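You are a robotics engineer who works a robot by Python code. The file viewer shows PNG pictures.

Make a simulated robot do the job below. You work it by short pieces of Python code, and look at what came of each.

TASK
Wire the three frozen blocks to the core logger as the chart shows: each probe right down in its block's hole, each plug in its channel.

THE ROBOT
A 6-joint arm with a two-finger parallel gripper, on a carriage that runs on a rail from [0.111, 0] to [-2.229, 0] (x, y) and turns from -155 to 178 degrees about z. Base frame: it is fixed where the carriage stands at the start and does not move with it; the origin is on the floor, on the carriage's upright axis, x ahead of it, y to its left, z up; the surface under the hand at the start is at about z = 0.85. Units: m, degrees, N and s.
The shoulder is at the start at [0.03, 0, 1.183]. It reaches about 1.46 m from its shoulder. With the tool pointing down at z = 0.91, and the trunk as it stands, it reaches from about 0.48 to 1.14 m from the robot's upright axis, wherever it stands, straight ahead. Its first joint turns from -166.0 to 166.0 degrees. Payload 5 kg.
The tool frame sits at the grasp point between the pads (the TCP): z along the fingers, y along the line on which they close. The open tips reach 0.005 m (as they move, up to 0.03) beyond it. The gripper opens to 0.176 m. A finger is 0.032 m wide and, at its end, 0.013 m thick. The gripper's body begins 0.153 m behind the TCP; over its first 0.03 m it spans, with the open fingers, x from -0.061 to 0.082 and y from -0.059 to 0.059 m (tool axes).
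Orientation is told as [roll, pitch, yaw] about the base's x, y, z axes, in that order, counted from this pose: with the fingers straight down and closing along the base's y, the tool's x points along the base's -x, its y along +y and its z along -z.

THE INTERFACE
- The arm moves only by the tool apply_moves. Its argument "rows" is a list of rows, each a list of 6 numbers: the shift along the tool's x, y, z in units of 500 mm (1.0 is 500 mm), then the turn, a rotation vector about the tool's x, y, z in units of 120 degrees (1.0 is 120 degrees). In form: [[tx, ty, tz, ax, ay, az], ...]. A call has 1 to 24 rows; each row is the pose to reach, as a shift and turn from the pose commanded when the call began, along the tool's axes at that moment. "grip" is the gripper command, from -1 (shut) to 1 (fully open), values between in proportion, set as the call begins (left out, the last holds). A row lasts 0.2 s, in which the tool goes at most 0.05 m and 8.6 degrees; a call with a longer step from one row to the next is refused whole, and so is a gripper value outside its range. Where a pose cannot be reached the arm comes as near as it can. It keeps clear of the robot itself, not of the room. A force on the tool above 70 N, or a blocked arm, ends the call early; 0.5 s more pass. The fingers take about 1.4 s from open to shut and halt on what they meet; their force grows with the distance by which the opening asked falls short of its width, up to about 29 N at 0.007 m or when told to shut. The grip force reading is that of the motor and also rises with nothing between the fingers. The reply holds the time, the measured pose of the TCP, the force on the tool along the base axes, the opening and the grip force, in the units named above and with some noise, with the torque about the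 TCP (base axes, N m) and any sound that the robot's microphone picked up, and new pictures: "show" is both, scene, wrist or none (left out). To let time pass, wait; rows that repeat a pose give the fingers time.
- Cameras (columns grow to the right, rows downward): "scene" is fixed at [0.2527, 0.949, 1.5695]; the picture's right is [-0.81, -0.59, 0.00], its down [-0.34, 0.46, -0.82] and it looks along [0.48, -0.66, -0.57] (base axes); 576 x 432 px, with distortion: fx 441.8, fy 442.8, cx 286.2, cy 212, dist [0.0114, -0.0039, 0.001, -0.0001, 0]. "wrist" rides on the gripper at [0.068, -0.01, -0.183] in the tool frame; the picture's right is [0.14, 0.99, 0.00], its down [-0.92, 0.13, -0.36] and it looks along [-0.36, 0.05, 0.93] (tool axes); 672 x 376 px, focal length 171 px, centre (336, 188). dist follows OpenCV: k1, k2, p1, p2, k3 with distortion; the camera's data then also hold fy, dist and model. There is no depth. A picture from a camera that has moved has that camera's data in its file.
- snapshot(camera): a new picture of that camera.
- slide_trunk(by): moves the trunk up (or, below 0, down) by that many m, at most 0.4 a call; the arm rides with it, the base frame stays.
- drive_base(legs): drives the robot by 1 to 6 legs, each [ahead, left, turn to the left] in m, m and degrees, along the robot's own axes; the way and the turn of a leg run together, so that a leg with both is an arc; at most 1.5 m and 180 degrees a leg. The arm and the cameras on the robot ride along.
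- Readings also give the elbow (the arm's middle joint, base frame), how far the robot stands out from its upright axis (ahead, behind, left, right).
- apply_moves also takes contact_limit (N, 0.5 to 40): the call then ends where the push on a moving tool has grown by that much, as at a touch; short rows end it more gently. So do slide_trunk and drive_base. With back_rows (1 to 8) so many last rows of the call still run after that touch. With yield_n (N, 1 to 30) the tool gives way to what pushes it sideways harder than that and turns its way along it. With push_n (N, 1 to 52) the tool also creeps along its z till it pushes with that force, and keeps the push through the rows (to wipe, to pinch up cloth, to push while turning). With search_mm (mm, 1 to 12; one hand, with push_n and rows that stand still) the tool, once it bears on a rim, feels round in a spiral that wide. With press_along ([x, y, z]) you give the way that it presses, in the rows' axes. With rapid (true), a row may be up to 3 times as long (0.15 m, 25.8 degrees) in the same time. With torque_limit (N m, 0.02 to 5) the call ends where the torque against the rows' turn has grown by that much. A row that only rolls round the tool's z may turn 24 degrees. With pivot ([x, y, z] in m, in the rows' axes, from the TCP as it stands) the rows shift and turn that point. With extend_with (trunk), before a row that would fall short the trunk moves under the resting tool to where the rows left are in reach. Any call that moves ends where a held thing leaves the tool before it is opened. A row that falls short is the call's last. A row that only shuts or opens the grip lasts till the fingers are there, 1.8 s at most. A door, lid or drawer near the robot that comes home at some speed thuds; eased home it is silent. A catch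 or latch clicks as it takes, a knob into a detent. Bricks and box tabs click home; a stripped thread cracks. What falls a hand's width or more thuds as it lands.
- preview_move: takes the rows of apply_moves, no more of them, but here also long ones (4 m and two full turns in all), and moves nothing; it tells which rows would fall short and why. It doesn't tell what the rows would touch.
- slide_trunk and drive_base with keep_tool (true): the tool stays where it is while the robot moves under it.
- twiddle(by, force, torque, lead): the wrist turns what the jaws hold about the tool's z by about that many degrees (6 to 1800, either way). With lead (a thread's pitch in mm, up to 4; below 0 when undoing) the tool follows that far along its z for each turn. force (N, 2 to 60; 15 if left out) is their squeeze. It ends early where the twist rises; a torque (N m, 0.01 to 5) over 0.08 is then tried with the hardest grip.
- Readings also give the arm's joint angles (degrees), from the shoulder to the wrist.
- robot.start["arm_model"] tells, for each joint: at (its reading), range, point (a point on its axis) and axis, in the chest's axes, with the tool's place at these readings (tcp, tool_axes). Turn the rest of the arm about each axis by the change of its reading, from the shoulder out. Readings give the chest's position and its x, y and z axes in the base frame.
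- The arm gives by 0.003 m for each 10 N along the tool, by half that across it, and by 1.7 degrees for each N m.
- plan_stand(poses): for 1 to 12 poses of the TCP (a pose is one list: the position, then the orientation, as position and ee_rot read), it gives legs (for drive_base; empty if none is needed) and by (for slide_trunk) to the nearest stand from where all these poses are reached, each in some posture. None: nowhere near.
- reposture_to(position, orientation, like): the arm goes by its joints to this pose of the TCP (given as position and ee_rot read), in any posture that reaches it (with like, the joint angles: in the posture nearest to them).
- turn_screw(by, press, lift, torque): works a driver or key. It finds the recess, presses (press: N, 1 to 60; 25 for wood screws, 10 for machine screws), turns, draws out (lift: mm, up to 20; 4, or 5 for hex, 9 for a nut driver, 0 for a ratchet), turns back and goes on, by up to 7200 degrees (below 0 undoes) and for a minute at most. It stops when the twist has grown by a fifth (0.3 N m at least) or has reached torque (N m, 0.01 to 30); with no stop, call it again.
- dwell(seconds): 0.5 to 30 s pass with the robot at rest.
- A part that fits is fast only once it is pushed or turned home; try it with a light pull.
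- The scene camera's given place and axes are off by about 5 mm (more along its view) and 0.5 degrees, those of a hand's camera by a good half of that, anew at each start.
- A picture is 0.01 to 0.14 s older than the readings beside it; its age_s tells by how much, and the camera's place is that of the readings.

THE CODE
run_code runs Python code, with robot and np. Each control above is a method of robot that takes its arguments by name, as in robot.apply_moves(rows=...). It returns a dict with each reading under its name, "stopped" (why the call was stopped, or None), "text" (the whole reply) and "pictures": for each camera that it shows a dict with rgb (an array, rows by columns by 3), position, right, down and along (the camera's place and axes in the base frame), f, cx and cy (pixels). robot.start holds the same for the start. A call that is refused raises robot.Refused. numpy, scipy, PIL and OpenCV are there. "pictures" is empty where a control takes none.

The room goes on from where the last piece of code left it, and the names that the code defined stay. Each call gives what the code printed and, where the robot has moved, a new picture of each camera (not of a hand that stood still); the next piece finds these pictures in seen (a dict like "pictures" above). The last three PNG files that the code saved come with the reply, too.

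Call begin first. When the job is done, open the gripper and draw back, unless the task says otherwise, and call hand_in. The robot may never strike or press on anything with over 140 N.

Request:
begin()

```text
The code runs in /workdir/runs/start0.
t: 0.0
position: [0.7024, -0.2315, 1.2342]
ee_rot: [-0.1, 0.0, 0.0]
contact_force: [0.2, 0.4, 0.4]
wrist_torque: [0.02, -0.04, 0.02]
finger_gap: 0.1758
grasp_force: 0.0
joint angles: [18.9, 21.9, 0.0, 98.9, 0.0, 59.2, -18.9]
elbow: [0.2983, -0.0925, 1.7691]
trunk travel left (down, up): [-0.15, 0.2]
robot x, y, heading: [0.0007, 0.0007, 0.3]
stands out: [0.768, 2.459, 0.343, 0.351]
chest position: [0.0013, -0.0006, 1.183]
chest axes: [[1.0, 0.0, 0.0], [0.0, 1.0, 0.0], [0.0, 0.0, 1.0]]
at 0 s; pictures: scene, wrist
```

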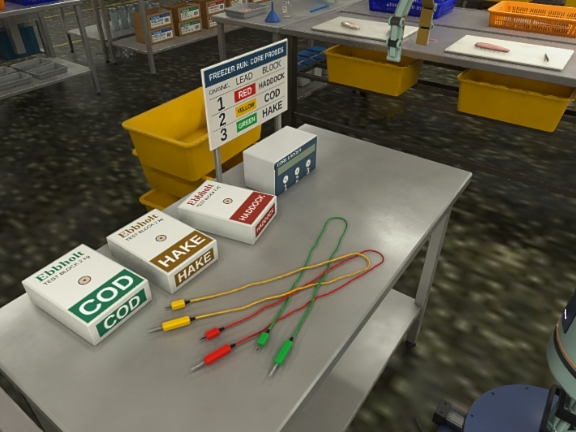

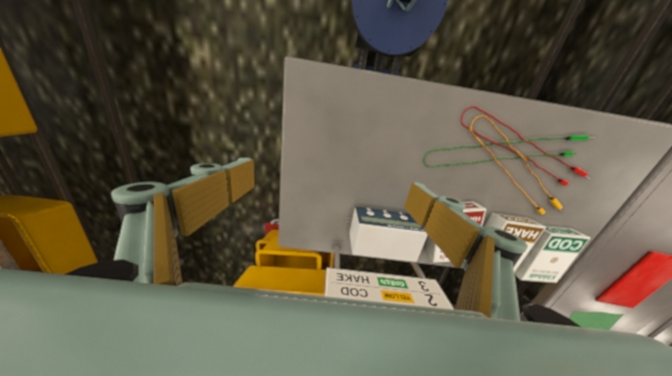

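```python
from PIL import Image
import cv2, json
S=robot.start
print(S.keys())
print(S['arm_model'])
for k,p in S['pictures'].items():
    print(k,{a:(b if a!='rgb' else b.shape) for a,b in p.items()})
def crop(img,box,s,name):
    x0,y0,x1,y1=box
    im=Image.fromarray(img).crop(box).resize((int((x1-x0)*s),int((y1-y0)*s)),Image.BICUBIC)
    im.save(name)
sc=S['pictures']['scene']['rgb']
crop(sc,(180,30,340,210),5,'a.png')
crop(sc,(0,160,400,400),3,'b.png')
crop(S['pictures']['wrist']['rgb'],(320,80,620,320),4,'c.png')
```

```text
dict_keys(['stopped', 'text', 't', 'position', 'ee_rot', 'contact_force', 'wrist_torque', 'finger_gap', 'grasp_force', 'joint angles', 'elbow', 'trunk travel left (down, up)', 'robot x, y, heading', 'stands out', 'chest position', 'chest axes', 'pictures', 'arm_model'])
{'at': [18.92, 21.93, 0.0, 98.91, -0.01, 59.16, -18.92], 'range': [[-164.0, 164.0], [-84.0, 118.0], [0.0, 0.0], [2.0, 147.0], [-164.0, 164.0], [-115.0, 115.0], [-172.0, 172.0]], 'point': [[0.03, 0.0, -0.178], [0.03, 0.0, 0.0], [0.0989, -0.0236, 0.1808], [0.299, -0.0922, 0.5858], [0.4431, -0.1416, 0.5473], [0.7029, -0.2306, 0.3833], [0.7029, -0.2306, 0.3133]], 'axis': [[0.0, 0.0, -1.0], [0.3242, 0.946, 0.0], [0.0, 0.0, 0.0], [0.3242, 0.946, 0.0], [0.8122, -0.2783, -0.5126], [0.3241, 0.946, -0.0001], [0.0, -0.0001, -1.0]], 'slides': [False, False, False, False, False, False, False], 'tcp': [0.7029, -0.2306, 0.0503], 'tool_axes': [[-1.0, -0.0001, 0.0], [-0.0001, 1.0, -0.0001], [0.0, -0.0001, -1.0]]}
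scene {'position': array([0.2527, 0.949 , 1.5695]), 'right': array([-0.8077, -0.5895,  0.    ]), 'down': array([-0.3383,  0.4635, -0.819 ]), 'along': array([ 0.4828, -0.6615, -0.5738]), 'f': 441.8, 'cx': 286.2, 'cy': 212.0, 'fy': 442.8, 'dist': array([ 0.0114, -0.0039,  0.001 , -0.0001,  0.    ]), 'model': 'radial', 'age_s': 0.062, 'rgb': (432, 576, 3)}
wrist {'position': array([ 0.6329, -0.2393,  1.417 ]), 'right': array([-0.1392,  0.9903,  0.0027]), 'down': array([0.9229, 0.1287, 0.3629]), 'along': array([ 0.3591,  0.053 , -0.9318]), 'f': 171.0, 'cx': 336.0, 'cy': 188.0, 'age_s': 0.034, 'rgb': (376, 672, 3)}
at 0 s; pictures: a.png, b.png, c.png
```

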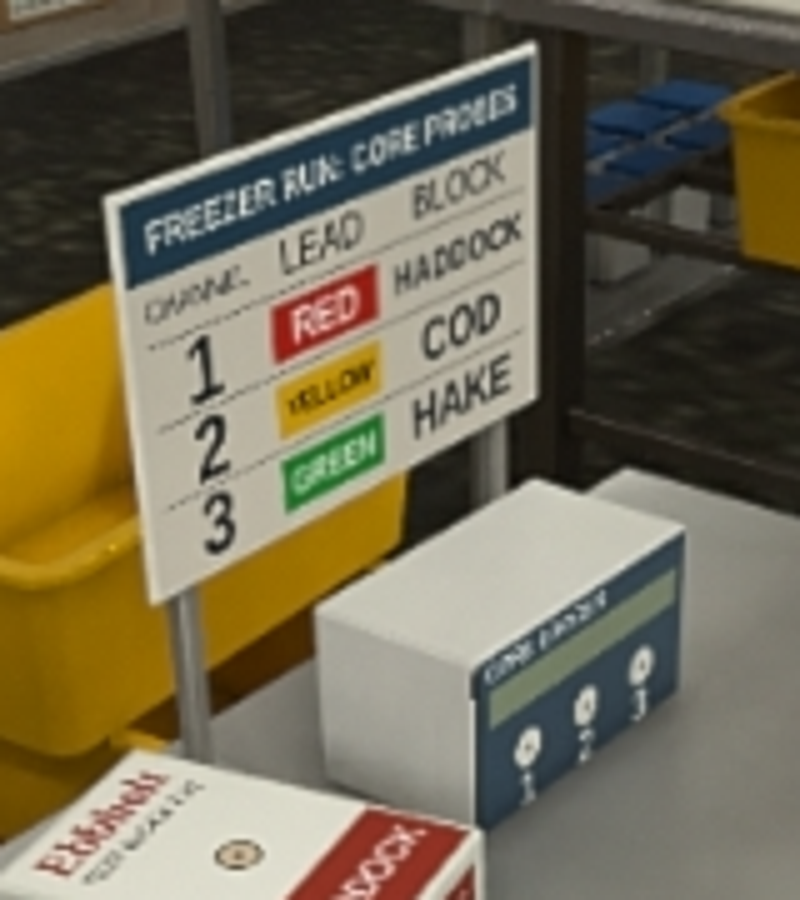

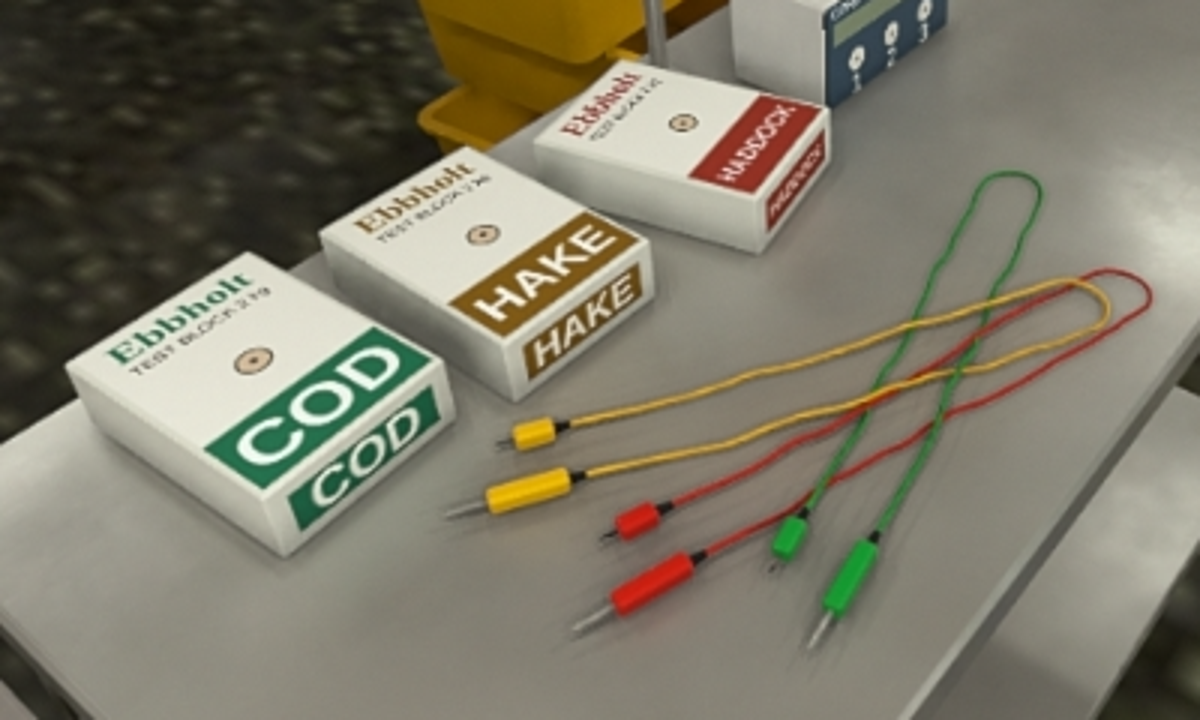

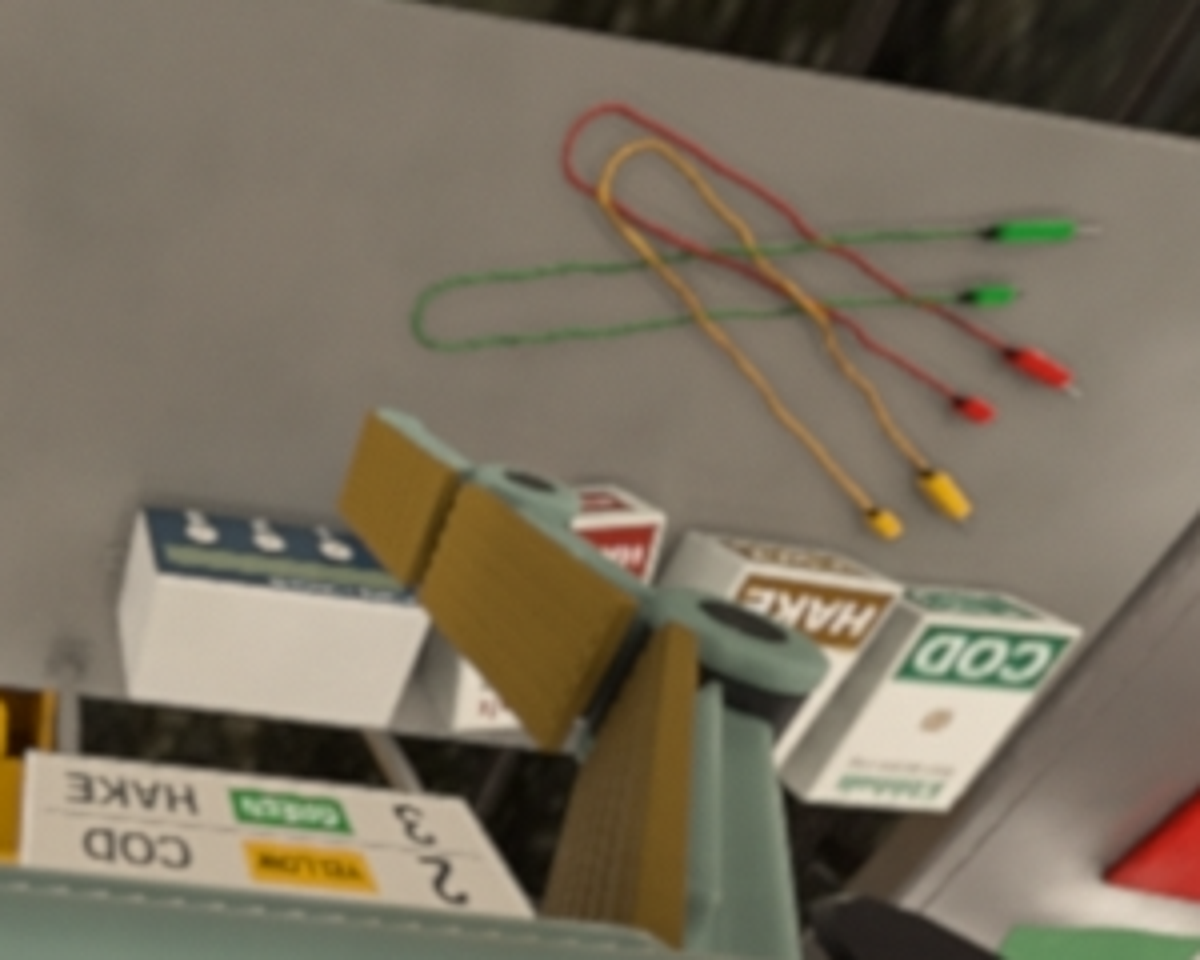

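```python
from scipy.spatial.transform import Rotation as Rot, Slerp
np.set_printoptions(precision=4,suppress=True,linewidth=150)
R0=np.diag([-1.,1,-1])
def Rof(e): return Rot.from_euler('xyz',e,degrees=True).as_matrix()@R0
def eof(R): return Rot.from_matrix(R@R0.T).as_euler('xyz',degrees=True)
def Kof(p): return np.array([[p['f'],0,p['cx']],[0,p.get('fy',p['f']),p['cy']],[0,0,1.]])
def Cof(p):
    M=np.array([p['right'],p['down'],p['along']],float).T
    u,s,vt=np.linalg.svd(M); return u@vt
def ray(p,uv):
    d=np.array(p.get('dist',np.zeros(5)),float)
    n=cv2.undistortPoints(np.array([[uv]],float),Kof(p),d)[0,0]
    v=Cof(p)@np.array([n[0],n[1],1.]); return np.array(p['position'],float),v/np.linalg.norm(v)
def onz(p,uv,z):
    o,v=ray(p,uv); return o+v*(z-o[2])/v[2]
def proj(p,X):
    X=np.atleast_2d(np.array(X,float))
    c=(X-np.array(p['position']))@Cof(p)
    d=np.array(p.get('dist',np.zeros(5)),float)
    return cv2.projectPoints(c,np.zeros(3),np.zeros(3),Kof(p),d)[0][:,0,:]
def tri(obs):
    A=np.zeros((3,3));b=np.zeros(3)
    for p,uv in obs:
        o,v=ray(p,uv);M=np.eye(3)-np.outer(v,v);A+=M;b+=M@o
    X=np.linalg.solve(A,b)
    return X,[np.round(proj(p,X)[0]-np.array(uv),1) for p,uv in obs]
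ps=S['pictures']['scene'];pw=S['pictures']['wrist']
def b2(x,y): return (x/3-0.5+0,y/3+160-0.5)
def c2(x,y): return (x/4+320-.5,y/4+80-.5)
def a2(x,y): return (x/5+180-.5,y/5+30-.5)
for n,a,c in [('gprobe',b2(852,577),c2(1036,232)),('gplug',b2(790,537),c2(994,295)),('rprobe',b2(652,584),c2(1040,368)),('rplug',b2(637,520),c2(975,408)),('yprobe',b2(528,491),c2(944,496)),('yplug',b2(534,434),c2(884,523)),('cod',b2(253,361),c2(937,719)),('ch1',a2(527,747),c2(337,548)),('ch2',a2(586,705),c2(268,540)),('ch3',a2(642,665),c2(201,531)),('gloop',b2(1010,174),c2(415,320)),('rloop',b2(1140,280),c2(590,112)),('tablecorner',(472,174),(286,57))]:
    print(n,*tri([(ps,a),(pw,c)]))
for n,a in [('hake',b2(483,235)),('had',b2(683,123)),('cod',b2(253,361))]:
    print(n,onz(ps,a,0.91))
```

```text
gprobe [0.5744 0.5162 0.8662] [array([0.2, 0.1]), array([-0. ,  0.2])]
gplug [0.6247 0.515  0.8663] [array([0.7, 0.4]), array([0. , 0.5])]
rprobe [0.6747 0.5941 0.8641] [array([0.3, 0.2]), array([0. , 0.2])]
rplug [0.7163 0.5629 0.8642] [array([0.8, 0.6]), array([0.1, 0.6])]
yprobe [0.7967 0.5879 0.8627] [array([0.1, 0.1]), array([0. , 0.1])]
yplug [0.8309 0.55   0.8632] [array([0.5, 0.4]), array([0.1, 0.4])]
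cod [1.0011 0.6477 0.9141] [array([0.5, 0.5]), array([0.2, 0.4])]
ch1 [0.913  0.0423 0.8978] [array([1.7, 1.4]), array([0.3, 1.8])]
ch2 [ 0.9137 -0.0196  0.8975] [array([1.7, 1.3]), array([0.3, 1.9])]
ch3 [ 0.9127 -0.0797  0.8987] [array([1.7, 1.3]), array([0.2, 1.9])]
gloop [0.7165 0.0677 0.8567] [array([2.7, 1.2]), array([0.2, 2.4])]
rloop [0.5496 0.1404 0.865 ] [array([3.5, 0.8]), array([-0.2,  3.1])]
tablecorner [ 0.4941 -0.3925  0.859 ] [array([ 1. , -0.1]), array([0.4, 1.3])]
hake [0.9878 0.4534 0.91  ]
had [0.9683 0.239  0.91  ]
cod [1.0079 0.6455 0.91  ]
at 0 s; pictures: none, as the robot has not moved
```

```python
last=S
CMD=[np.array(S['position'],float),Rof(S['ee_rot'])]
LOG=[]
def upd(r,sync=False):
    global last
    last=r
    if sync or r.get('stopped'):
        CMD[0]=np.array(r['position'],float);CMD[1]=Rof(r['ee_rot'])
    return r
def brief(r):
    print('t',r['t'],'pos',r['position'],'rot',r['ee_rot'],'F',r['contact_force'],'T',r['wrist_torque'],'gap',r['finger_gap'],'gf',r['grasp_force'],'stop',r['stopped'])
    extra=[l for l in r['text'].split('\n') if l.split(':')[0] not in ('t','position','ee_rot','contact_force','wrist_torque','finger_gap','grasp_force','joint angles','elbow','trunk travel left (down, up)','robot x, y, heading','stands out','chest position','chest axes')]
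    if extra: print('  ',extra)
def rowof(P,R,P0=None,Rr=None):
    P0=CMD[0] if P0 is None else P0; Rr=CMD[1] if Rr is None else Rr
    return list(Rr.T@(P-P0)/0.5)+list(np.degrees(Rot.from_matrix(Rr.T@R).as_rotvec())/120)
def interp(P0,Ra,P,R,step,astep,ease=True):
    d=np.linalg.norm(P-P0);rv=Rot.from_matrix(Ra.T@R).as_rotvec();a=np.degrees(np.linalg.norm(rv))
    n=max(1,int(np.ceil(max(d/step,a/astep))))
    return [(P0+(P-P0)*s,Ra@Rot.from_rotvec(rv*s).as_matrix()) for s in np.arange(1,n+1)/n]
def runposes(poses,quiet=False,**kw):
    r=None
    for i in range(0,len(poses),24):
        ch=poses[i:i+24]
        rows=[[float(v) for v in rowof(P,R)] for P,R in ch]
        r=robot.apply_moves(rows=rows,**kw)
        CMD[0],CMD[1]=ch[-1][0].copy(),ch[-1][1].copy()
        upd(r)
        err=np.linalg.norm(np.array(r['position'])-CMD[0])
        if r['stopped']: break
        if err>0.01: print('ERR pos',err); upd(r,True); break
    if not quiet: brief(r)
    return r
def move(P=None,R=None,step=0.035,astep=6,hold=0,**kw):
    P=CMD[0].copy() if P is None else np.array(P,float)
    R=CMD[1].copy() if R is None else (Rof(R) if np.shape(R)==(3,) else np.array(R))
    poses=interp(CMD[0],CMD[1],P,R,step,astep)+[(P,R)]*hold
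    return runposes(poses,**kw)
def prev(P,R):
    R=Rof(R) if np.shape(R)==(3,) else R
    poses=interp(CMD[0],CMD[1],np.array(P,float),R,0.08,15)
    r=robot.preview_move(rows=[[float(v) for v in rowof(a,b)] for a,b in poses][:24])
    print(r['text'])
def snap(cam='wrist'):
    r=robot.snapshot(camera=cam); p=r['pictures'][cam]
    return p
PICS={}
def shot(name,cam='wrist',n=3):
    pp=[snap(cam) for i in range(n)]
    p=dict(pp[-1]); p['rgb']=np.clip(np.mean([q['rgb'].astype(float) for q in pp],0)+.5,0,255).astype(np.uint8)
    for k in ('position','right','down','along'): p[k]=np.mean([q[k] for q in pp],0)
    p['tcp']=np.array(last['position']);p['rot']=np.array(last['ee_rot']);p['cmd']=(CMD[0].copy(),CMD[1].copy())
    PICS[name]=p; return p
prev([0.66,0.53,1.05],[0,0,0])
r=robot.snapshot(camera='wrist');print(r['text'],r.keys())
```

```text
every row is in reach
taken dict_keys(['stopped', 'text', 'taken', 'pictures'])
at 0 s; pictures: scene, wrist
```

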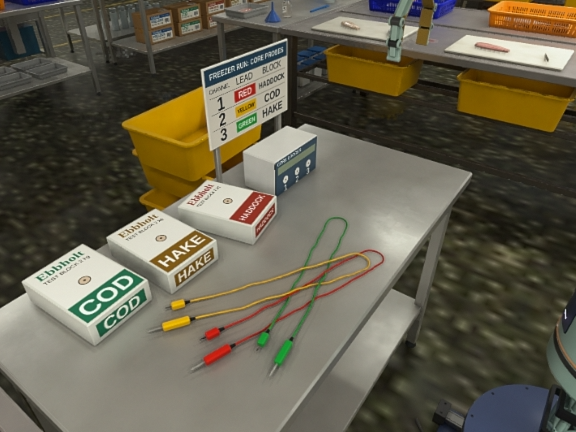

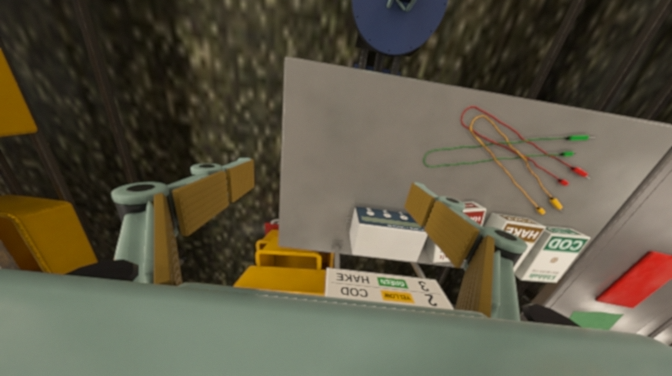

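```python
shot('w0');shot('s0','scene',6)
move([0.66,0.0,1.12],[0,0,0]);shot('w1')
move([0.68,0.25,0.93],[0,0,0]);shot('w2')
crop(PICS['w2']['rgb'],(136,0,536,280),3,'a.png')
move([0.66,0.55,0.93],[0,0,0]);shot('w3')
crop(PICS['w3']['rgb'],(186,60,486,300),4,'b.png')
```

```text
t 2.2 pos [0.6608, 0.0017, 1.119] rot [-0.4, 0.0, 0.0] F [0.8, 0.2, 1.0] T [0.06, -0.01, -0.01] gap 0.1758 gf 0.1 stop None
   ["joints allow a turn about the tool's z of: [170.0, -170.0]"]
t 4.5 pos [0.681, 0.2545, 0.9294] rot [-0.5, 0.2, 0.0] F [-0.9, 0.0, -0.2] T [0.05, -0.06, -0.01] gap 0.1758 gf 0.1 stop None
   ["joints allow a turn about the tool's z of: [150.0, -190.0]"]
t 6.8 pos [0.6606, 0.5525, 0.9276] rot [-0.6, 0.1, 0.0] F [-0.7, -0.5, -0.6] T [0.04, -0.01, 0.04] gap 0.1758 gf 0.1 stop None
   ["joints allow a turn about the tool's z of: [130.0, -210.0]"]
at 7 s; pictures: scene, wrist, a.png, b.png
```

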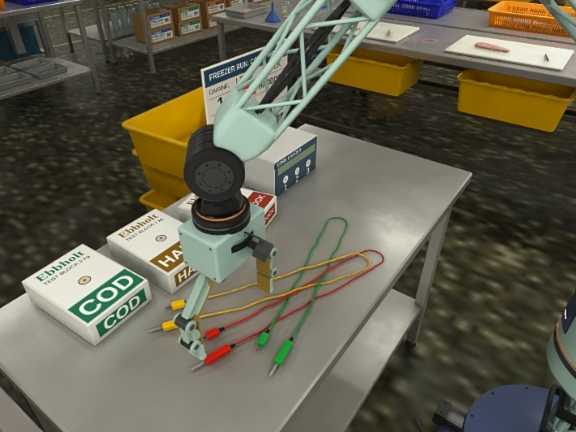

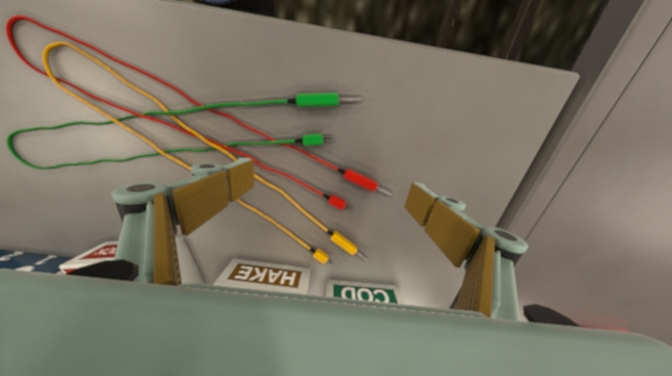

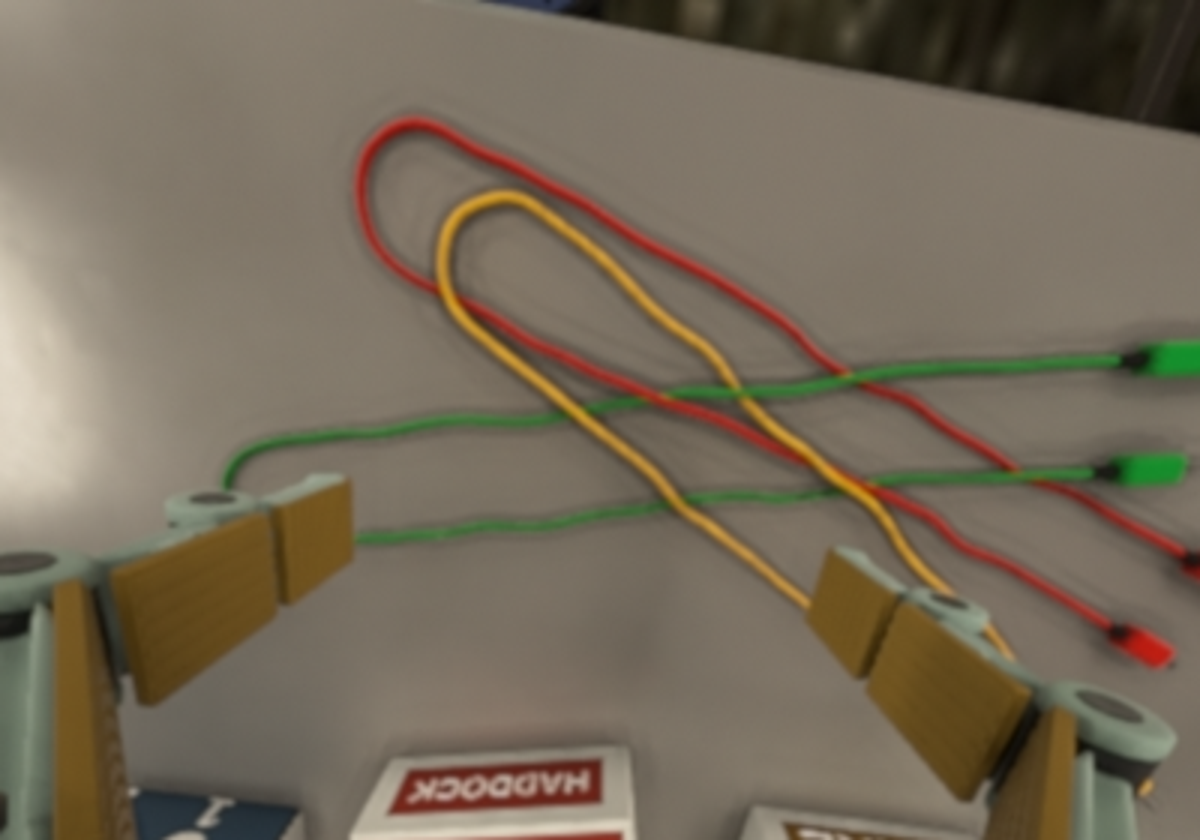

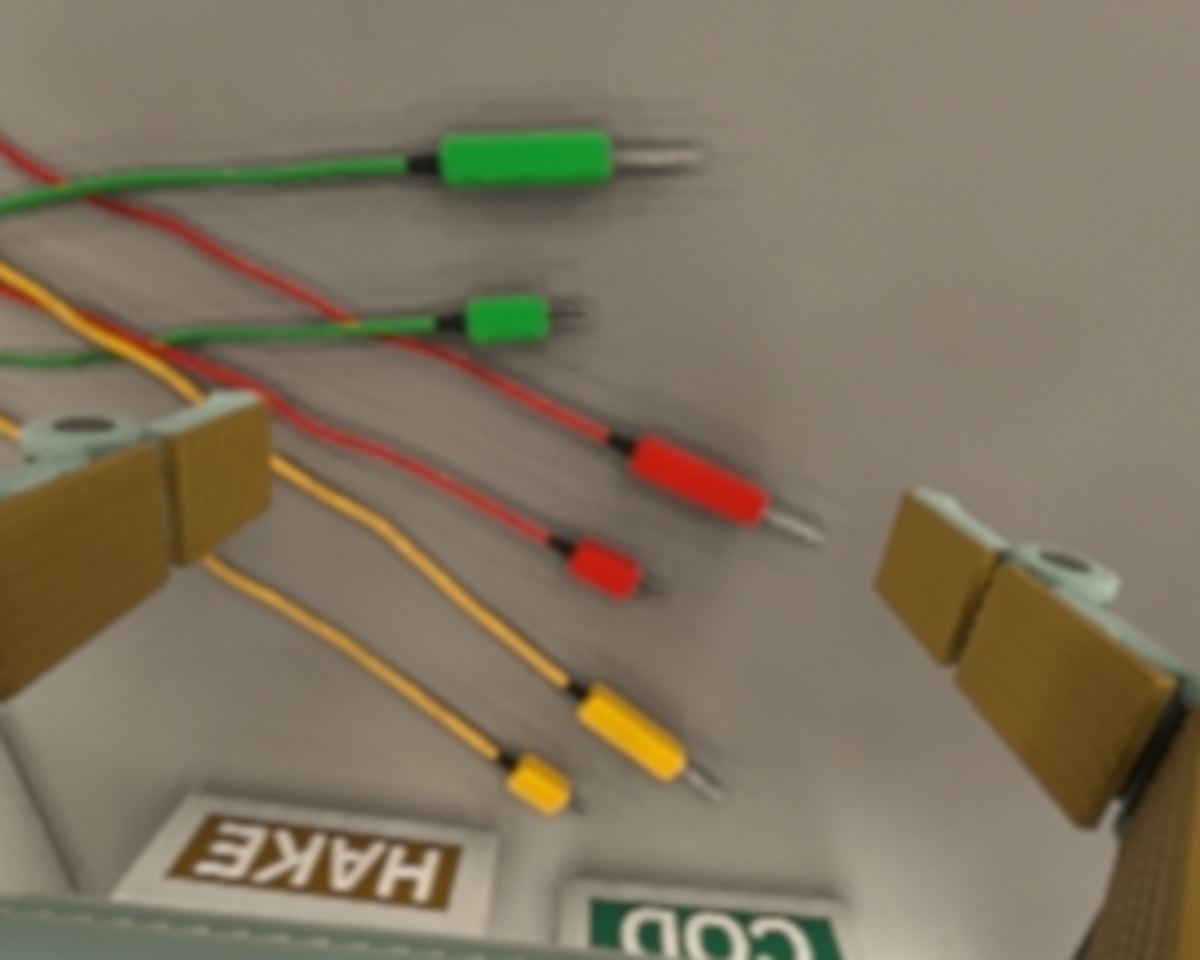

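```python
print(tri([(ps,a2(152,605)),(pw,c2(463,800))]),tri([(ps,a2(538,405)),(pw,c2(27,752))]))
def onx(p,uv,x):
    o,v=ray(p,uv); return o+v*(x-o[0])/v[0]
print(onx(ps,a2(105,197),1.04),onx(ps,a2(537,42),1.04))
print('logger',tri([(ps,a2(685,527)),(pw,c2(160,570))]),tri([(ps,a2(535,480)),(pw,c2(130,698))]),tri([(ps,a2(315,610)),(pw,c2(388,725))]))
move([0.75,0.55,1.0],[0,-20,0])
prev([0.96,0.63,0.98],[0,-30,20])
prev([0.96,0.63,0.95],[0,-60,20])
```

```text
(array([1.0867, 0.168 , 0.9907]), [array([1. , 1.3]), array([0.4, 1.5])]) (array([ 1.0887, -0.2066,  0.9863]), [array([0.9, 1.1]), array([0. , 1.5])])
[1.04   0.216  1.2442] [ 1.04   -0.1332  1.2467]
logger (array([ 0.9126, -0.1257,  0.9738]), [array([2.1, 1.7]), array([0.3, 2.8])]) (array([ 1.0332, -0.1282,  0.9739]), [array([1.1, 1.3]), array([0.1, 1.8])]) (array([1.0317, 0.0922, 0.9729]), [array([1. , 1.2]), array([0.3, 1.5])])
t 8.0 pos [0.7534, 0.5511, 0.9988] rot [0.3, -19.7, 0.0] F [-0.1, -0.3, 0.7] T [0.05, 0.02, -0.01] gap 0.1758 gf 0.1 stop None
   ["joints allow a turn about the tool's z of: [100.0, -230.0]"]
every row is in reach
every row is in reach
at 8 s; pictures: scene, wrist
```

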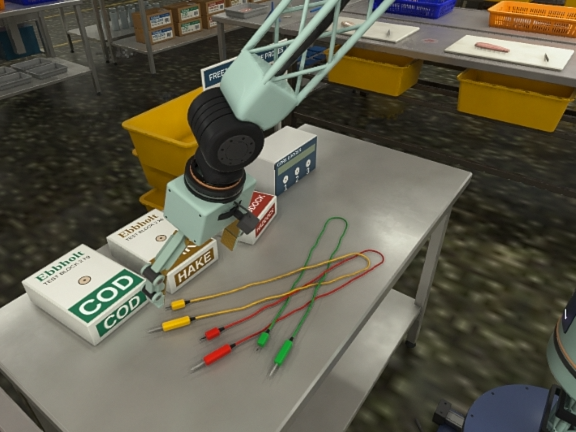

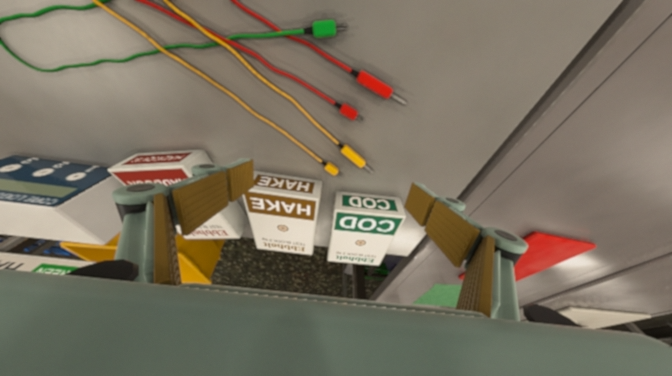

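```python
shot('w4')
views={'v1':([0.99,0.63,0.97],[0,-25,20]),'v2':([0.97,0.60,0.96],[0,-50,20]),'v3':([0.98,0.45,0.96],[0,-50,0]),'v4':([1.0,0.45,0.97],[0,-15,0]),'v5':([0.97,0.33,0.97],[0,-30,-30]),'v6':([0.97,0.26,0.97],[0,-20,0])}
for k,(P,e) in views.items():
    r=move(P,e,hold=3,quiet=True);print(k,r['position'],r['ee_rot'],r['stopped'],r['contact_force']);shot(k)
def sheet(names,box,s,name,cols=2):
    ims=[np.array(Image.fromarray(PICS[n]['rgb']).crop(box).resize((int((box[2]-box[0])*s),int((box[3]-box[1])*s)),Image.BICUBIC)) for n in names]
    while len(ims)%cols: ims.append(ims[0]*0)
    Image.fromarray(np.vstack([np.hstack(ims[i:i+cols]) for i in range(0,len(ims),cols)])).save(name)
sheet(list(views),(0,0,672,300),1,'a.png')
```

```text
v1 [0.9909, 0.6294, 0.9673] [0.0, -24.9, 20.0] None [-1.0, 0.8, -0.7]
v2 [0.9701, 0.6012, 0.9602] [0.1, -50.0, 19.9] None [0.2, -0.3, -0.7]
v3 [0.9782, 0.4528, 0.9594] [0.3, -50.0, -0.1] None [0.1, 0.6, -0.3]
v4 [1.001, 0.4507, 0.9707] [-0.1, -15.2, 0.0] None [0.1, 0.5, 0.6]
v5 [0.9702, 0.3318, 0.9682] [0.3, -29.9, -30.2] None [-0.1, -1.0, -0.2]
v6 [0.9701, 0.2609, 0.9713] [0.4, -20.2, 0.0] None [0.0, -0.2, 0.4]
at 21 s; pictures: scene, wrist, a.png
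```

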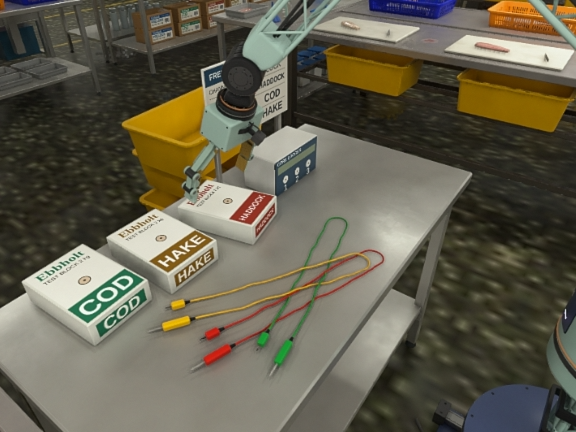

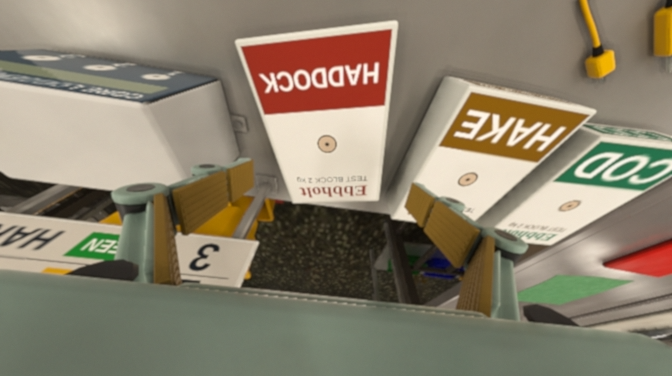

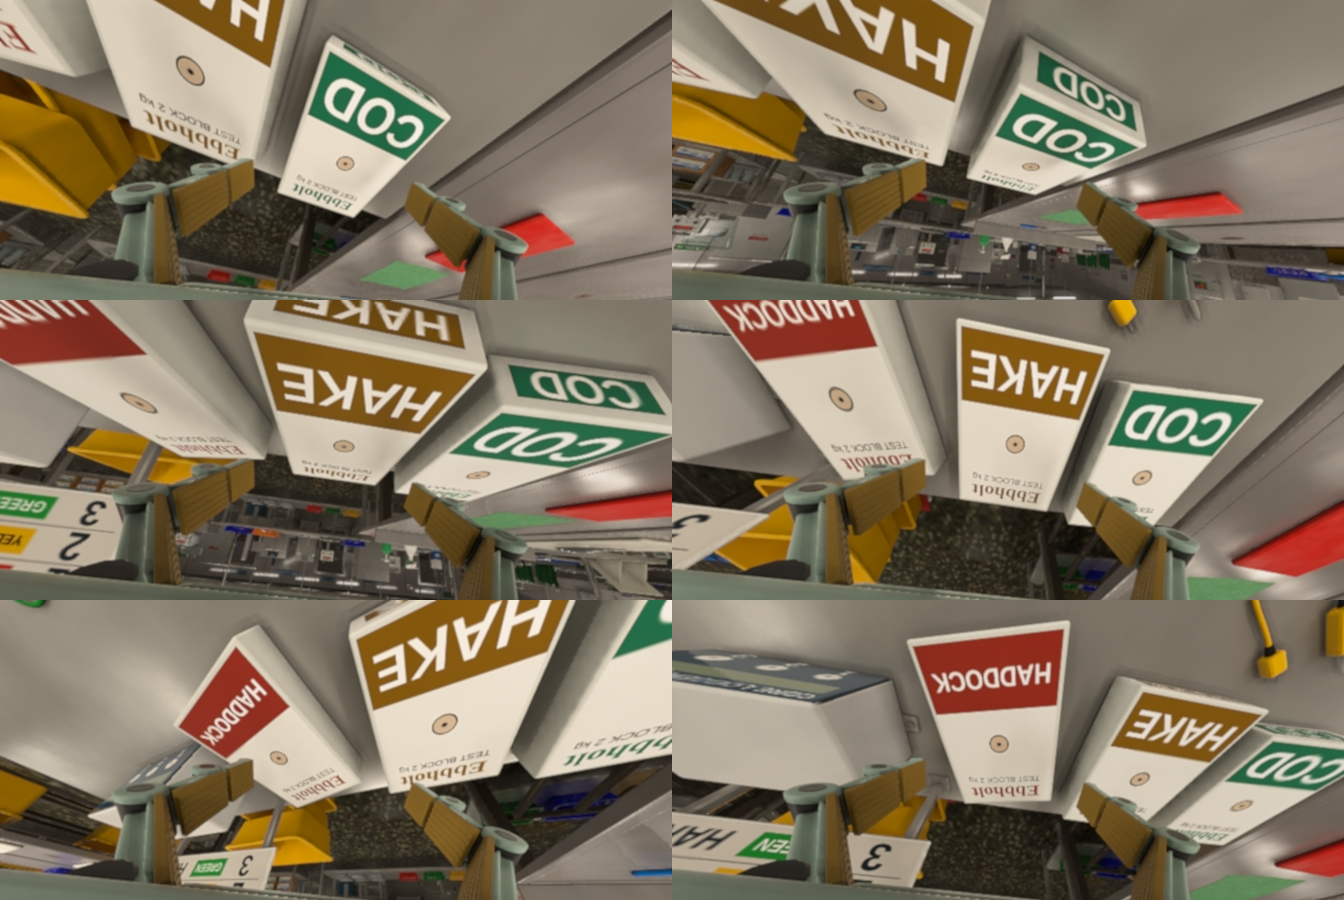

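```python
move([0.80,0.2,1.0],[0,-30,0],quiet=True)
views={'l1':([0.85,0.03,0.93],[0,-50,-25]),'l2':([0.86,-0.02,0.92],[0,-55,0]),'l3':([0.86,-0.02,0.92],[0,-15,0]),'l4':([0.85,-0.07,0.93],[0,-45,25])}
for k,(P,e) in views.items():
    r=move(P,e,hold=3,quiet=True);print(k,r['position'],r['ee_rot'],r['stopped'],r['contact_force']);shot(k)
sheet(list(views),(186,80,486,280),2.2,'a.png')
```

```text
l1 [0.8513, 0.0313, 0.9291] [-0.2, -50.0, -24.8] None [0.5, 0.3, -0.4]
ERR pos 0.04742246303177429
l2 [0.8532, 0.0261, 0.9288] [-1.3, -50.1, -22.0] None [0.5, -0.2, -0.2]
ERR pos 0.013038788287260425
l3 [0.8571, -0.0076, 0.9228] [-1.7, -24.2, -5.2] None [-0.3, -1.1, 0.6]
ERR pos 0.06260231625107815
l4 [0.857, -0.0081, 0.9238] [-1.4, -24.4, -4.3] None [1.1, -0.4, 0.1]
at 29 s; pictures: scene, wrist, a.png
```

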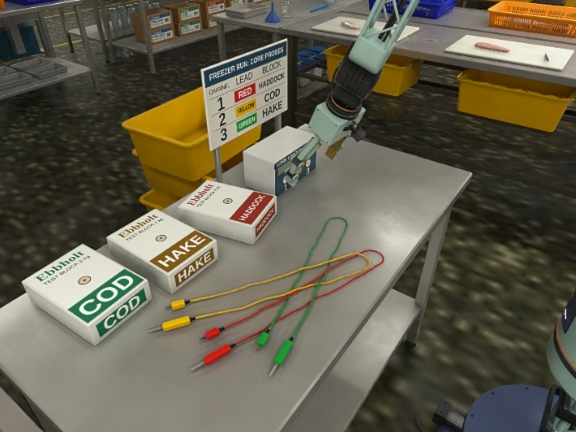

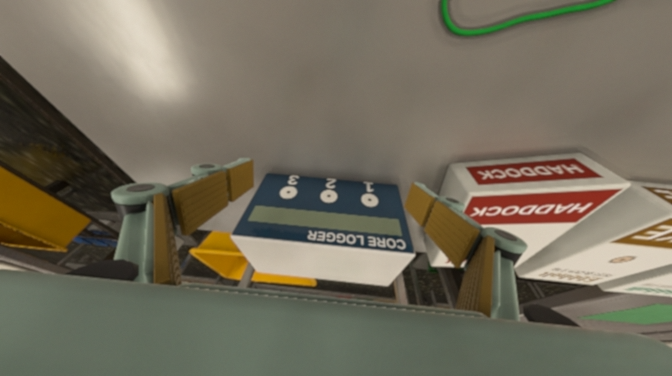

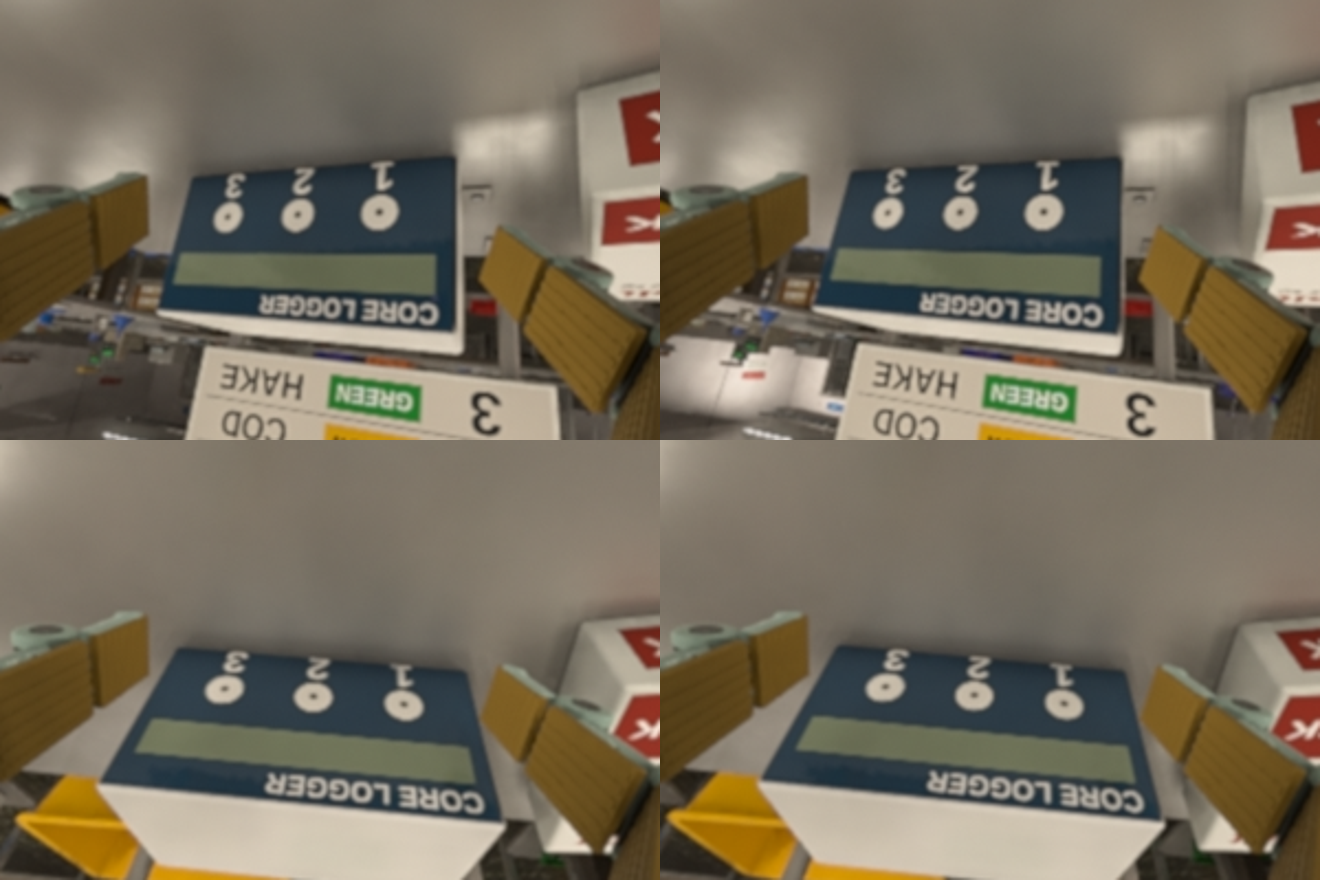

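```python
print(last['text'])
prev([0.85,-0.07,0.93],[0,-45,25])
prev([0.88,-0.07,0.92],[0,-12,0])
```

```text
t: 29.1
position: [0.857, -0.0081, 0.9238]
ee_rot: [-1.4, -24.4, -4.3]
contact_force: [1.1, -0.4, 0.1]
wrist_torque: [0.09, -0.03, 0.02]
finger_gap: 0.1758
grasp_force: 0.0
joint angles: [-0.9, 41.4, 0.0, 115.2, -99.5, 3.7, 104.3]
elbow: [0.493, 0.007, 1.6405]
out of reach, approached as far as the arm can: row 1 (row 1: the arm can't take that pose from this posture; short by 0.007 m and 4.0 degrees)
joints allow a turn about the tool's z of: [70.0, -300.0]
trunk travel left (down, up): [-0.15, 0.2]
robot x, y, heading: [0.0007, 0.0007, 0.3]
stands out: [0.882, 2.459, 0.343, 0.247]
chest position: [0.0011, -0.0008, 1.183]
chest axes: [[1.0, -0.0001, 0.0001], [0.0001, 1.0, 0.0002], [-0.0001, -0.0002, 1.0]]
would fall short: row 1, 2, 3 (row 1: the arm can't take that pose from this posture; short by 0.02 m and 11.0 degrees; another posture of the arm reaches the last pose; with extend_with the robot looks for a place from which the rows are in reach)
would fall short: row 1 (row 1: the arm can't take that pose from this posture; short by 0.063 m and 13.0 degrees; another posture of the arm reaches the last pose; with extend_with the robot looks for a place from which the rows are in reach)
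at 29 s; pictures: scene, wrist
```

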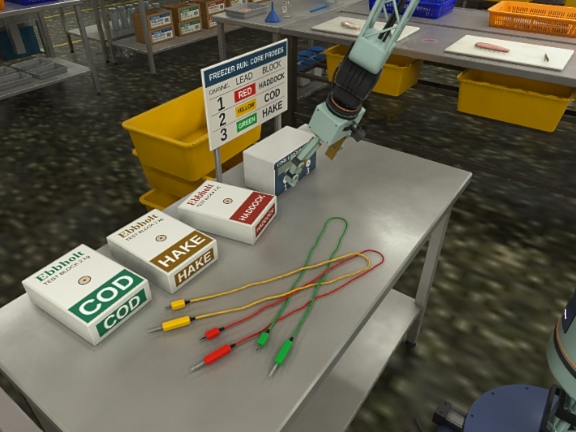

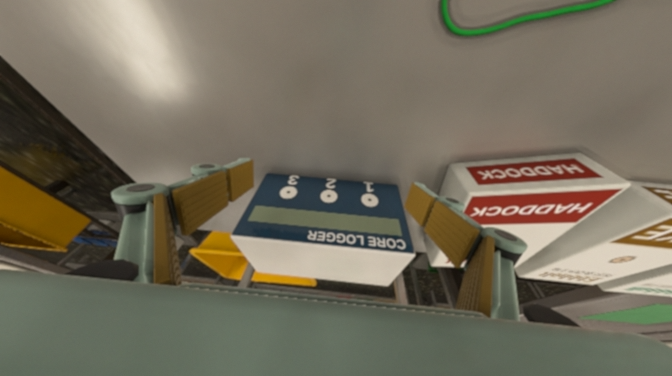

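```python
AM=S['arm_model']
def fk(q,chest):
    Rm=np.eye(3);t=np.zeros(3);pts=[]
    for i in range(7):
        ax=np.array(AM['axis'][i]);pt=np.array(AM['point'][i])
        pts.append(Rm@pt+t+chest)
        if np.linalg.norm(ax)<.5: continue
        Ri=Rot.from_rotvec(ax/np.linalg.norm(ax)*np.radians(q[i]-AM['at'][i])).as_matrix()
        t=t+Rm@(pt-Ri@pt);Rm=Rm@Ri
    return Rm@np.array(AM['tcp'])+t+chest, Rm@np.array(AM['tool_axes']).T,pts
from scipy.optimize import least_squares
IDX=[0,1,3,4,5,6]
def ik(P,R,q0,chest):
    q=np.array(q0,float)
    def f(x):
        q[IDX]=x;p,Rr,_=fk(q,chest)
        return np.r_[(p-P)*3,Rot.from_matrix(Rr.T@R).as_rotvec()]
    s=least_squares(f,q[IDX].copy(),method='lm');q[IDX]=s.x
    return q,np.linalg.norm(s.fun)
def simpath(way,q0=None,chest=None,start=None):
    q=np.array(last['joint angles'] if q0 is None else q0,float);chest=np.array(last['chest position'] if chest is None else chest)
    P0,Ra=fk(q,chest)[:2]
    for P,R in way:
        R=Rof(R) if np.shape(R)==(3,) else R;P=np.array(P,float);qs=[q.copy()];em=0
        for a,b in interp(P0,Ra,P,R,0.035,6):
            q,e=ik(a,b,q,chest);qs.append(q.copy());em=max(em,e)
        qs=np.array(qs)
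        print(np.round(P,3),np.round(eof(R)),'q',np.round(q[IDX]),'min|q5|',np.round(np.abs(qs[:,5]).min()),'max|q4|,|q6|',np.round(np.abs(qs[:,[4,6]]).max(0)),'maxstep',np.round(np.abs(np.diff(qs,axis=0)).max()),'err',round(em,3))
        P0,Ra=P,R
    return q
p,Rr,_=fk(last['joint angles'],np.array(last['chest position']));print(p,eof(Rr))
def Rax(yaw,tilt):
    # tool -x heads to yaw; fingers lean forward (toward tool -x) by tilt
    return Rof([0,-tilt,yaw])
for ch in ([0.001,0,1.183],[0.001,0,1.04],[-0.15,0,1.04]):
    print(ch)
    q0=np.array([0,40,0,100,0,40,0.])
    for n,P,R in [('logger',[0.88,-0.02,0.92],Rax(0,10)),('cod',[0.985,0.64,0.96],Rax(0,60)),('cod90',[1,0.63,0.96],Rax(90,60)),('had',[0.95,0.24,0.96],Rax(0,60)),('had90',[0.97,0.22,0.96],Rax(90,60)),('had-90',[0.97,0.26,0.96],Rax(-90,60)),('yprobe',[0.79,0.58,0.88],Rax(53-180,-30)),('gprobe',[0.575,0.51,0.88],Rax(-90,-30)),('yplug',[0.83,0.55,0.88],Rax(53,10)),('gplug',[0.625,0.515,0.88],Rax(90,10))]:
        q,e=ik(np.array(P),R,q0,np.array(ch));print('  ',n,np.round(q[IDX]),round(e,3))
```

```text
[ 0.8581 -0.009   0.9231] [ -1.5036 -24.2275  -4.3354]
[0.001, 0, 1.183]
   logger [  1.  45. 101.   1.  24.  -2.] 0.0
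   cod [-44.  61.  80.  75. -38. -45.] 0.0
   cod90 [ -19.   69.   57.   74.   58. -117.] 0.0
   had [-21.  49. 117.  25. -48.  -6.] 0.0
   had90 [   4.   62.   76.   66.   71. -135.] 0.0
   had-90 [-30.  77.  38. -50. 100. 127.] 0.0
   yprobe [-34.  51. 101.  90.   9.  73.] 0.0
   gprobe [-32.  45. 122.  97.  25.  28.] 0.0
   yplug [-33.  55.  81.   6.  34. -24.] 0.0
   gplug [-38.  46. 107.  21.  22. -72.] 0.0
[0.001, 0, 1.04]
   logger [ 1. 36. 97.  0. 37. -2.] 0.0
   cod [-44.  52.  79.  86. -37. -60.] 0.0
   cod90 [ -19.   61.   57.   70.   61. -108.] 0.0
   had [-21.  37. 117.  31. -37. -15.] 0.0
   had90 [   4.   54.   76.   64.   74. -127.] 0.0
   had-90 [-30.  70.  38. -51. 106. 121.] 0.0
   yprobe [-34.  41.  99.  40.  15. 124.] 0.0
   gprobe [-32.  32. 120.  69.  27.  60.] 0.0
   yplug [-33.  47.  79.   5.  45. -23.] 0.0
   gplug [-38.  36. 105.  14.  34. -64.] 0.0
[-0.15, 0, 1.04]
   logger [ 1. 48. 72.  0. 50. -1.] 0.0
   cod [-38.  63.  54. 104. -33. -86.] 0.0
   cod90 [-17.  82.   9.  60.  70. -83.] 0.109
   had [-17.  45.  97.  37. -25. -25.] 0.0
   had90 [   4.   71.   35.   60.   85. -106.] 0.0
   had-90 [-27.  82.   9. -57. 104. 105.] 0.219
   yprobe [-29.  50.  78.  27.  27. 134.] 0.0
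   gprobe [-26.  40. 102.  51.  35.  74.] 0.0
   yplug [-29.  60.  49.   5.  61. -26.] 0.0
   gplug [-32.  44.  86.  12.  45. -67.] 0.0
at 29 s; pictures: none, as the robot has not moved
```

```python
def jposes(qa,qb,chest,step=0.03,astep=6,jstep=8):
    qa=np.array(qa,float);qb=np.array(qb,float)
    n=max(1,int(np.ceil(np.abs(qb-qa).max()/jstep)))
    while True:
        ps_=[fk(qa+(qb-qa)*s,chest)[:2] for s in np.arange(0,n+1)/n]
        d=max(np.linalg.norm(ps_[i+1][0]-ps_[i][0]) for i in range(n));a=max(np.degrees(Rot.from_matrix(ps_[i][1].T@ps_[i+1][1]).magnitude()) for i in range(n))
        if d<=step and a<=astep: break
        n+=1
    return [(p,Rot.from_matrix(R).as_matrix()) for p,R in ps_[1:]]
def prevposes(poses):
    r=robot.preview_move(rows=[[float(v) for v in rowof(a,b)] for a,b in poses][:24]);print(len(poses),r['text'])
ch=np.array(last['chest position'])
qb,e=ik(np.array([0.76,0,1.05]),Rax(0,0),[0,40,0,100,0,40,0.],ch)
poses=jposes(last['joint angles'],qb,ch)
for p,R in poses: print(p,np.round(eof(R)))
prevposes(poses)
```

```text
[ 0.8665 -0.0254  0.9369] [ -4. -25.  -4.]
[ 0.8708 -0.0415  0.9499] [ -7. -26.  -4.]
[ 0.8712 -0.0564  0.9618] [-10. -26.  -4.]
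[ 0.8681 -0.0694  0.9725] [-12. -25.  -4.]
[ 0.8618 -0.0799  0.9821] [-14. -23.  -4.]
[ 0.8528 -0.0872  0.9904] [-15. -21.  -4.]
[ 0.8418 -0.0909  0.9978] [-15. -19.  -4.]
[ 0.8294 -0.0906  1.0044] [-15. -16.  -4.]
[ 0.8161 -0.086   1.0105] [-15. -13.  -5.]
[ 0.8028 -0.077   1.0166] [-13. -10.  -4.]
[ 0.79   -0.0637  1.0231] [-11.  -7.  -4.]
[ 0.7782 -0.0462  1.0304] [-8. -4. -3.]
[ 0.7681 -0.0248  1.0392] [-4. -2. -2.]
[0.76 0.   1.05] [-0.  0.  0.]
14 every row is in reach
at 29 s; pictures: scene, wrist
```

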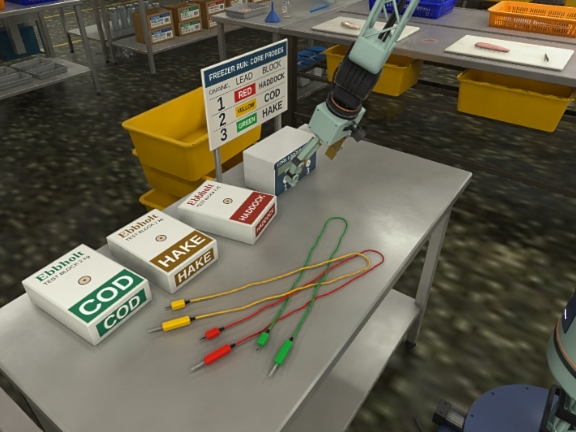

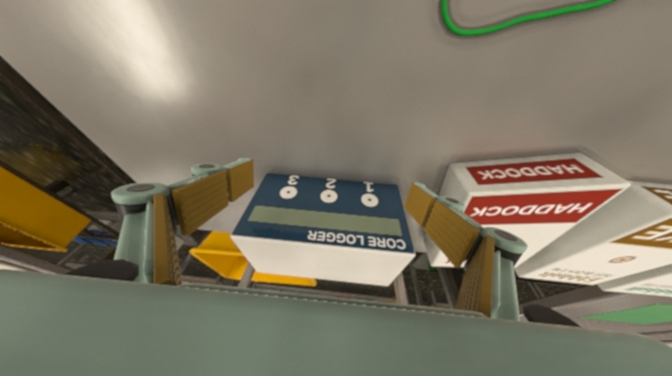

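```python
from scipy import ndimage as ndi
def darkdot(p,uv,rad=3):
    g=p['rgb'].astype(float).mean(2)
    x,y=int(round(uv[0])),int(round(uv[1]))
    if not(10<x<g.shape[1]-10 and 10<y<g.shape[0]-10): return None
    gs=ndi.gaussian_filter(g,0.7)
    # dark dot inside bright ring
    resp=ndi.gaussian_filter(g,2.0)-gs
    w=resp[y-rad:y+rad+1,x-rad:x+rad+1];j,i=np.unravel_index(w.argmax(),w.shape);x+=i-rad;y+=j-rad
    w=resp[y-1:y+2,x-1:x+2]
    dx=(w[1,0]-w[1,2])/(2*(w[1,0]-2*w[1,1]+w[1,2]));dy=(w[0,1]-w[2,1])/(2*(w[0,1]-2*w[1,1]+w[2,1]))
    return np.array([x+dx,y+dy]),w[1,1]
man={'cod':{'v1':(345,163),'v2':(359,167),'v3':(478,175),'v4':(469,177),'v6':(570,205),'w4':(360,242),'s0':(84,280)},
'hake':{'v1':(190,70),'v2':(198,100),'v3':(344,146),'v4':(343,144),'v5':(444,124),'v6':(468,179),'w4':(283,228),'s0':(161,238)},
'had':{'v3':(139,102),'v4':(169,99),'v5':(279,157),'v6':(326,143),'s0':(227,201)},
'ch1':{'l1':(358,176),'l2':(360,176),'l3':(369,200),'l4':(369,200),'s0':(285,179)},
'ch2':{'l1':(321,177),'l2':(322,176),'l3':(328,196),'l4':(328,196),'s0':(297,171)},
'ch3':{'l1':(289,178),'l2':(289,176),'l3':(288,193),'l4':(288,192),'s0':(308,163)}}
OBS={}
for n,d in man.items():
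    OBS[n]={}
    for k,uv in d.items():
        o=darkdot(PICS[k],uv,2);OBS[n][k]=o[0]
    X,res=tri([(PICS[k],uv) for k,uv in OBS[n].items() if k[0]!='s'])
    print(n,X,res)
```

```text
cod [0.9949 0.6435 0.9124] [array([0.3, 0.5]), array([-0.3,  0.9]), array([-1.1,  0.8]), array([-1., -1.]), array([-0.2, -1.3]), array([0.6, 0.3])]
hake [0.9715 0.4547 0.9122] [array([0.8, 0.3]), array([-0.9,  1.9]), array([-0.3,  1.4]), array([-0.4, -1. ]), array([-2.7,  1.1]), array([ 0.4, -1.3]), array([ 1.5, -0.2])]
had [0.949  0.2432 0.9096] [array([-0. ,  0.7]), array([1. , 0.4]), array([0.2, 0.7]), array([-0.1, -1.4])]
ch1 [0.9109 0.0407 0.8905] [array([-0. ,  0.3]), array([0.5, 0.2]), array([-0.1,  0. ]), array([-0.4, -0.6])]
ch2 [ 0.9103 -0.0208  0.8902] [array([0. , 0.3]), array([0.5, 0.3]), array([-0.1, -0. ]), array([-0.4, -0.7])]
ch3 [ 0.9099 -0.0825  0.8899] [array([0.1, 0.3]), array([0.5, 0.3]), array([-0.1, -0.1]), array([-0.4, -0.7])]
at 29 s; pictures: none, as the robot has not moved
```

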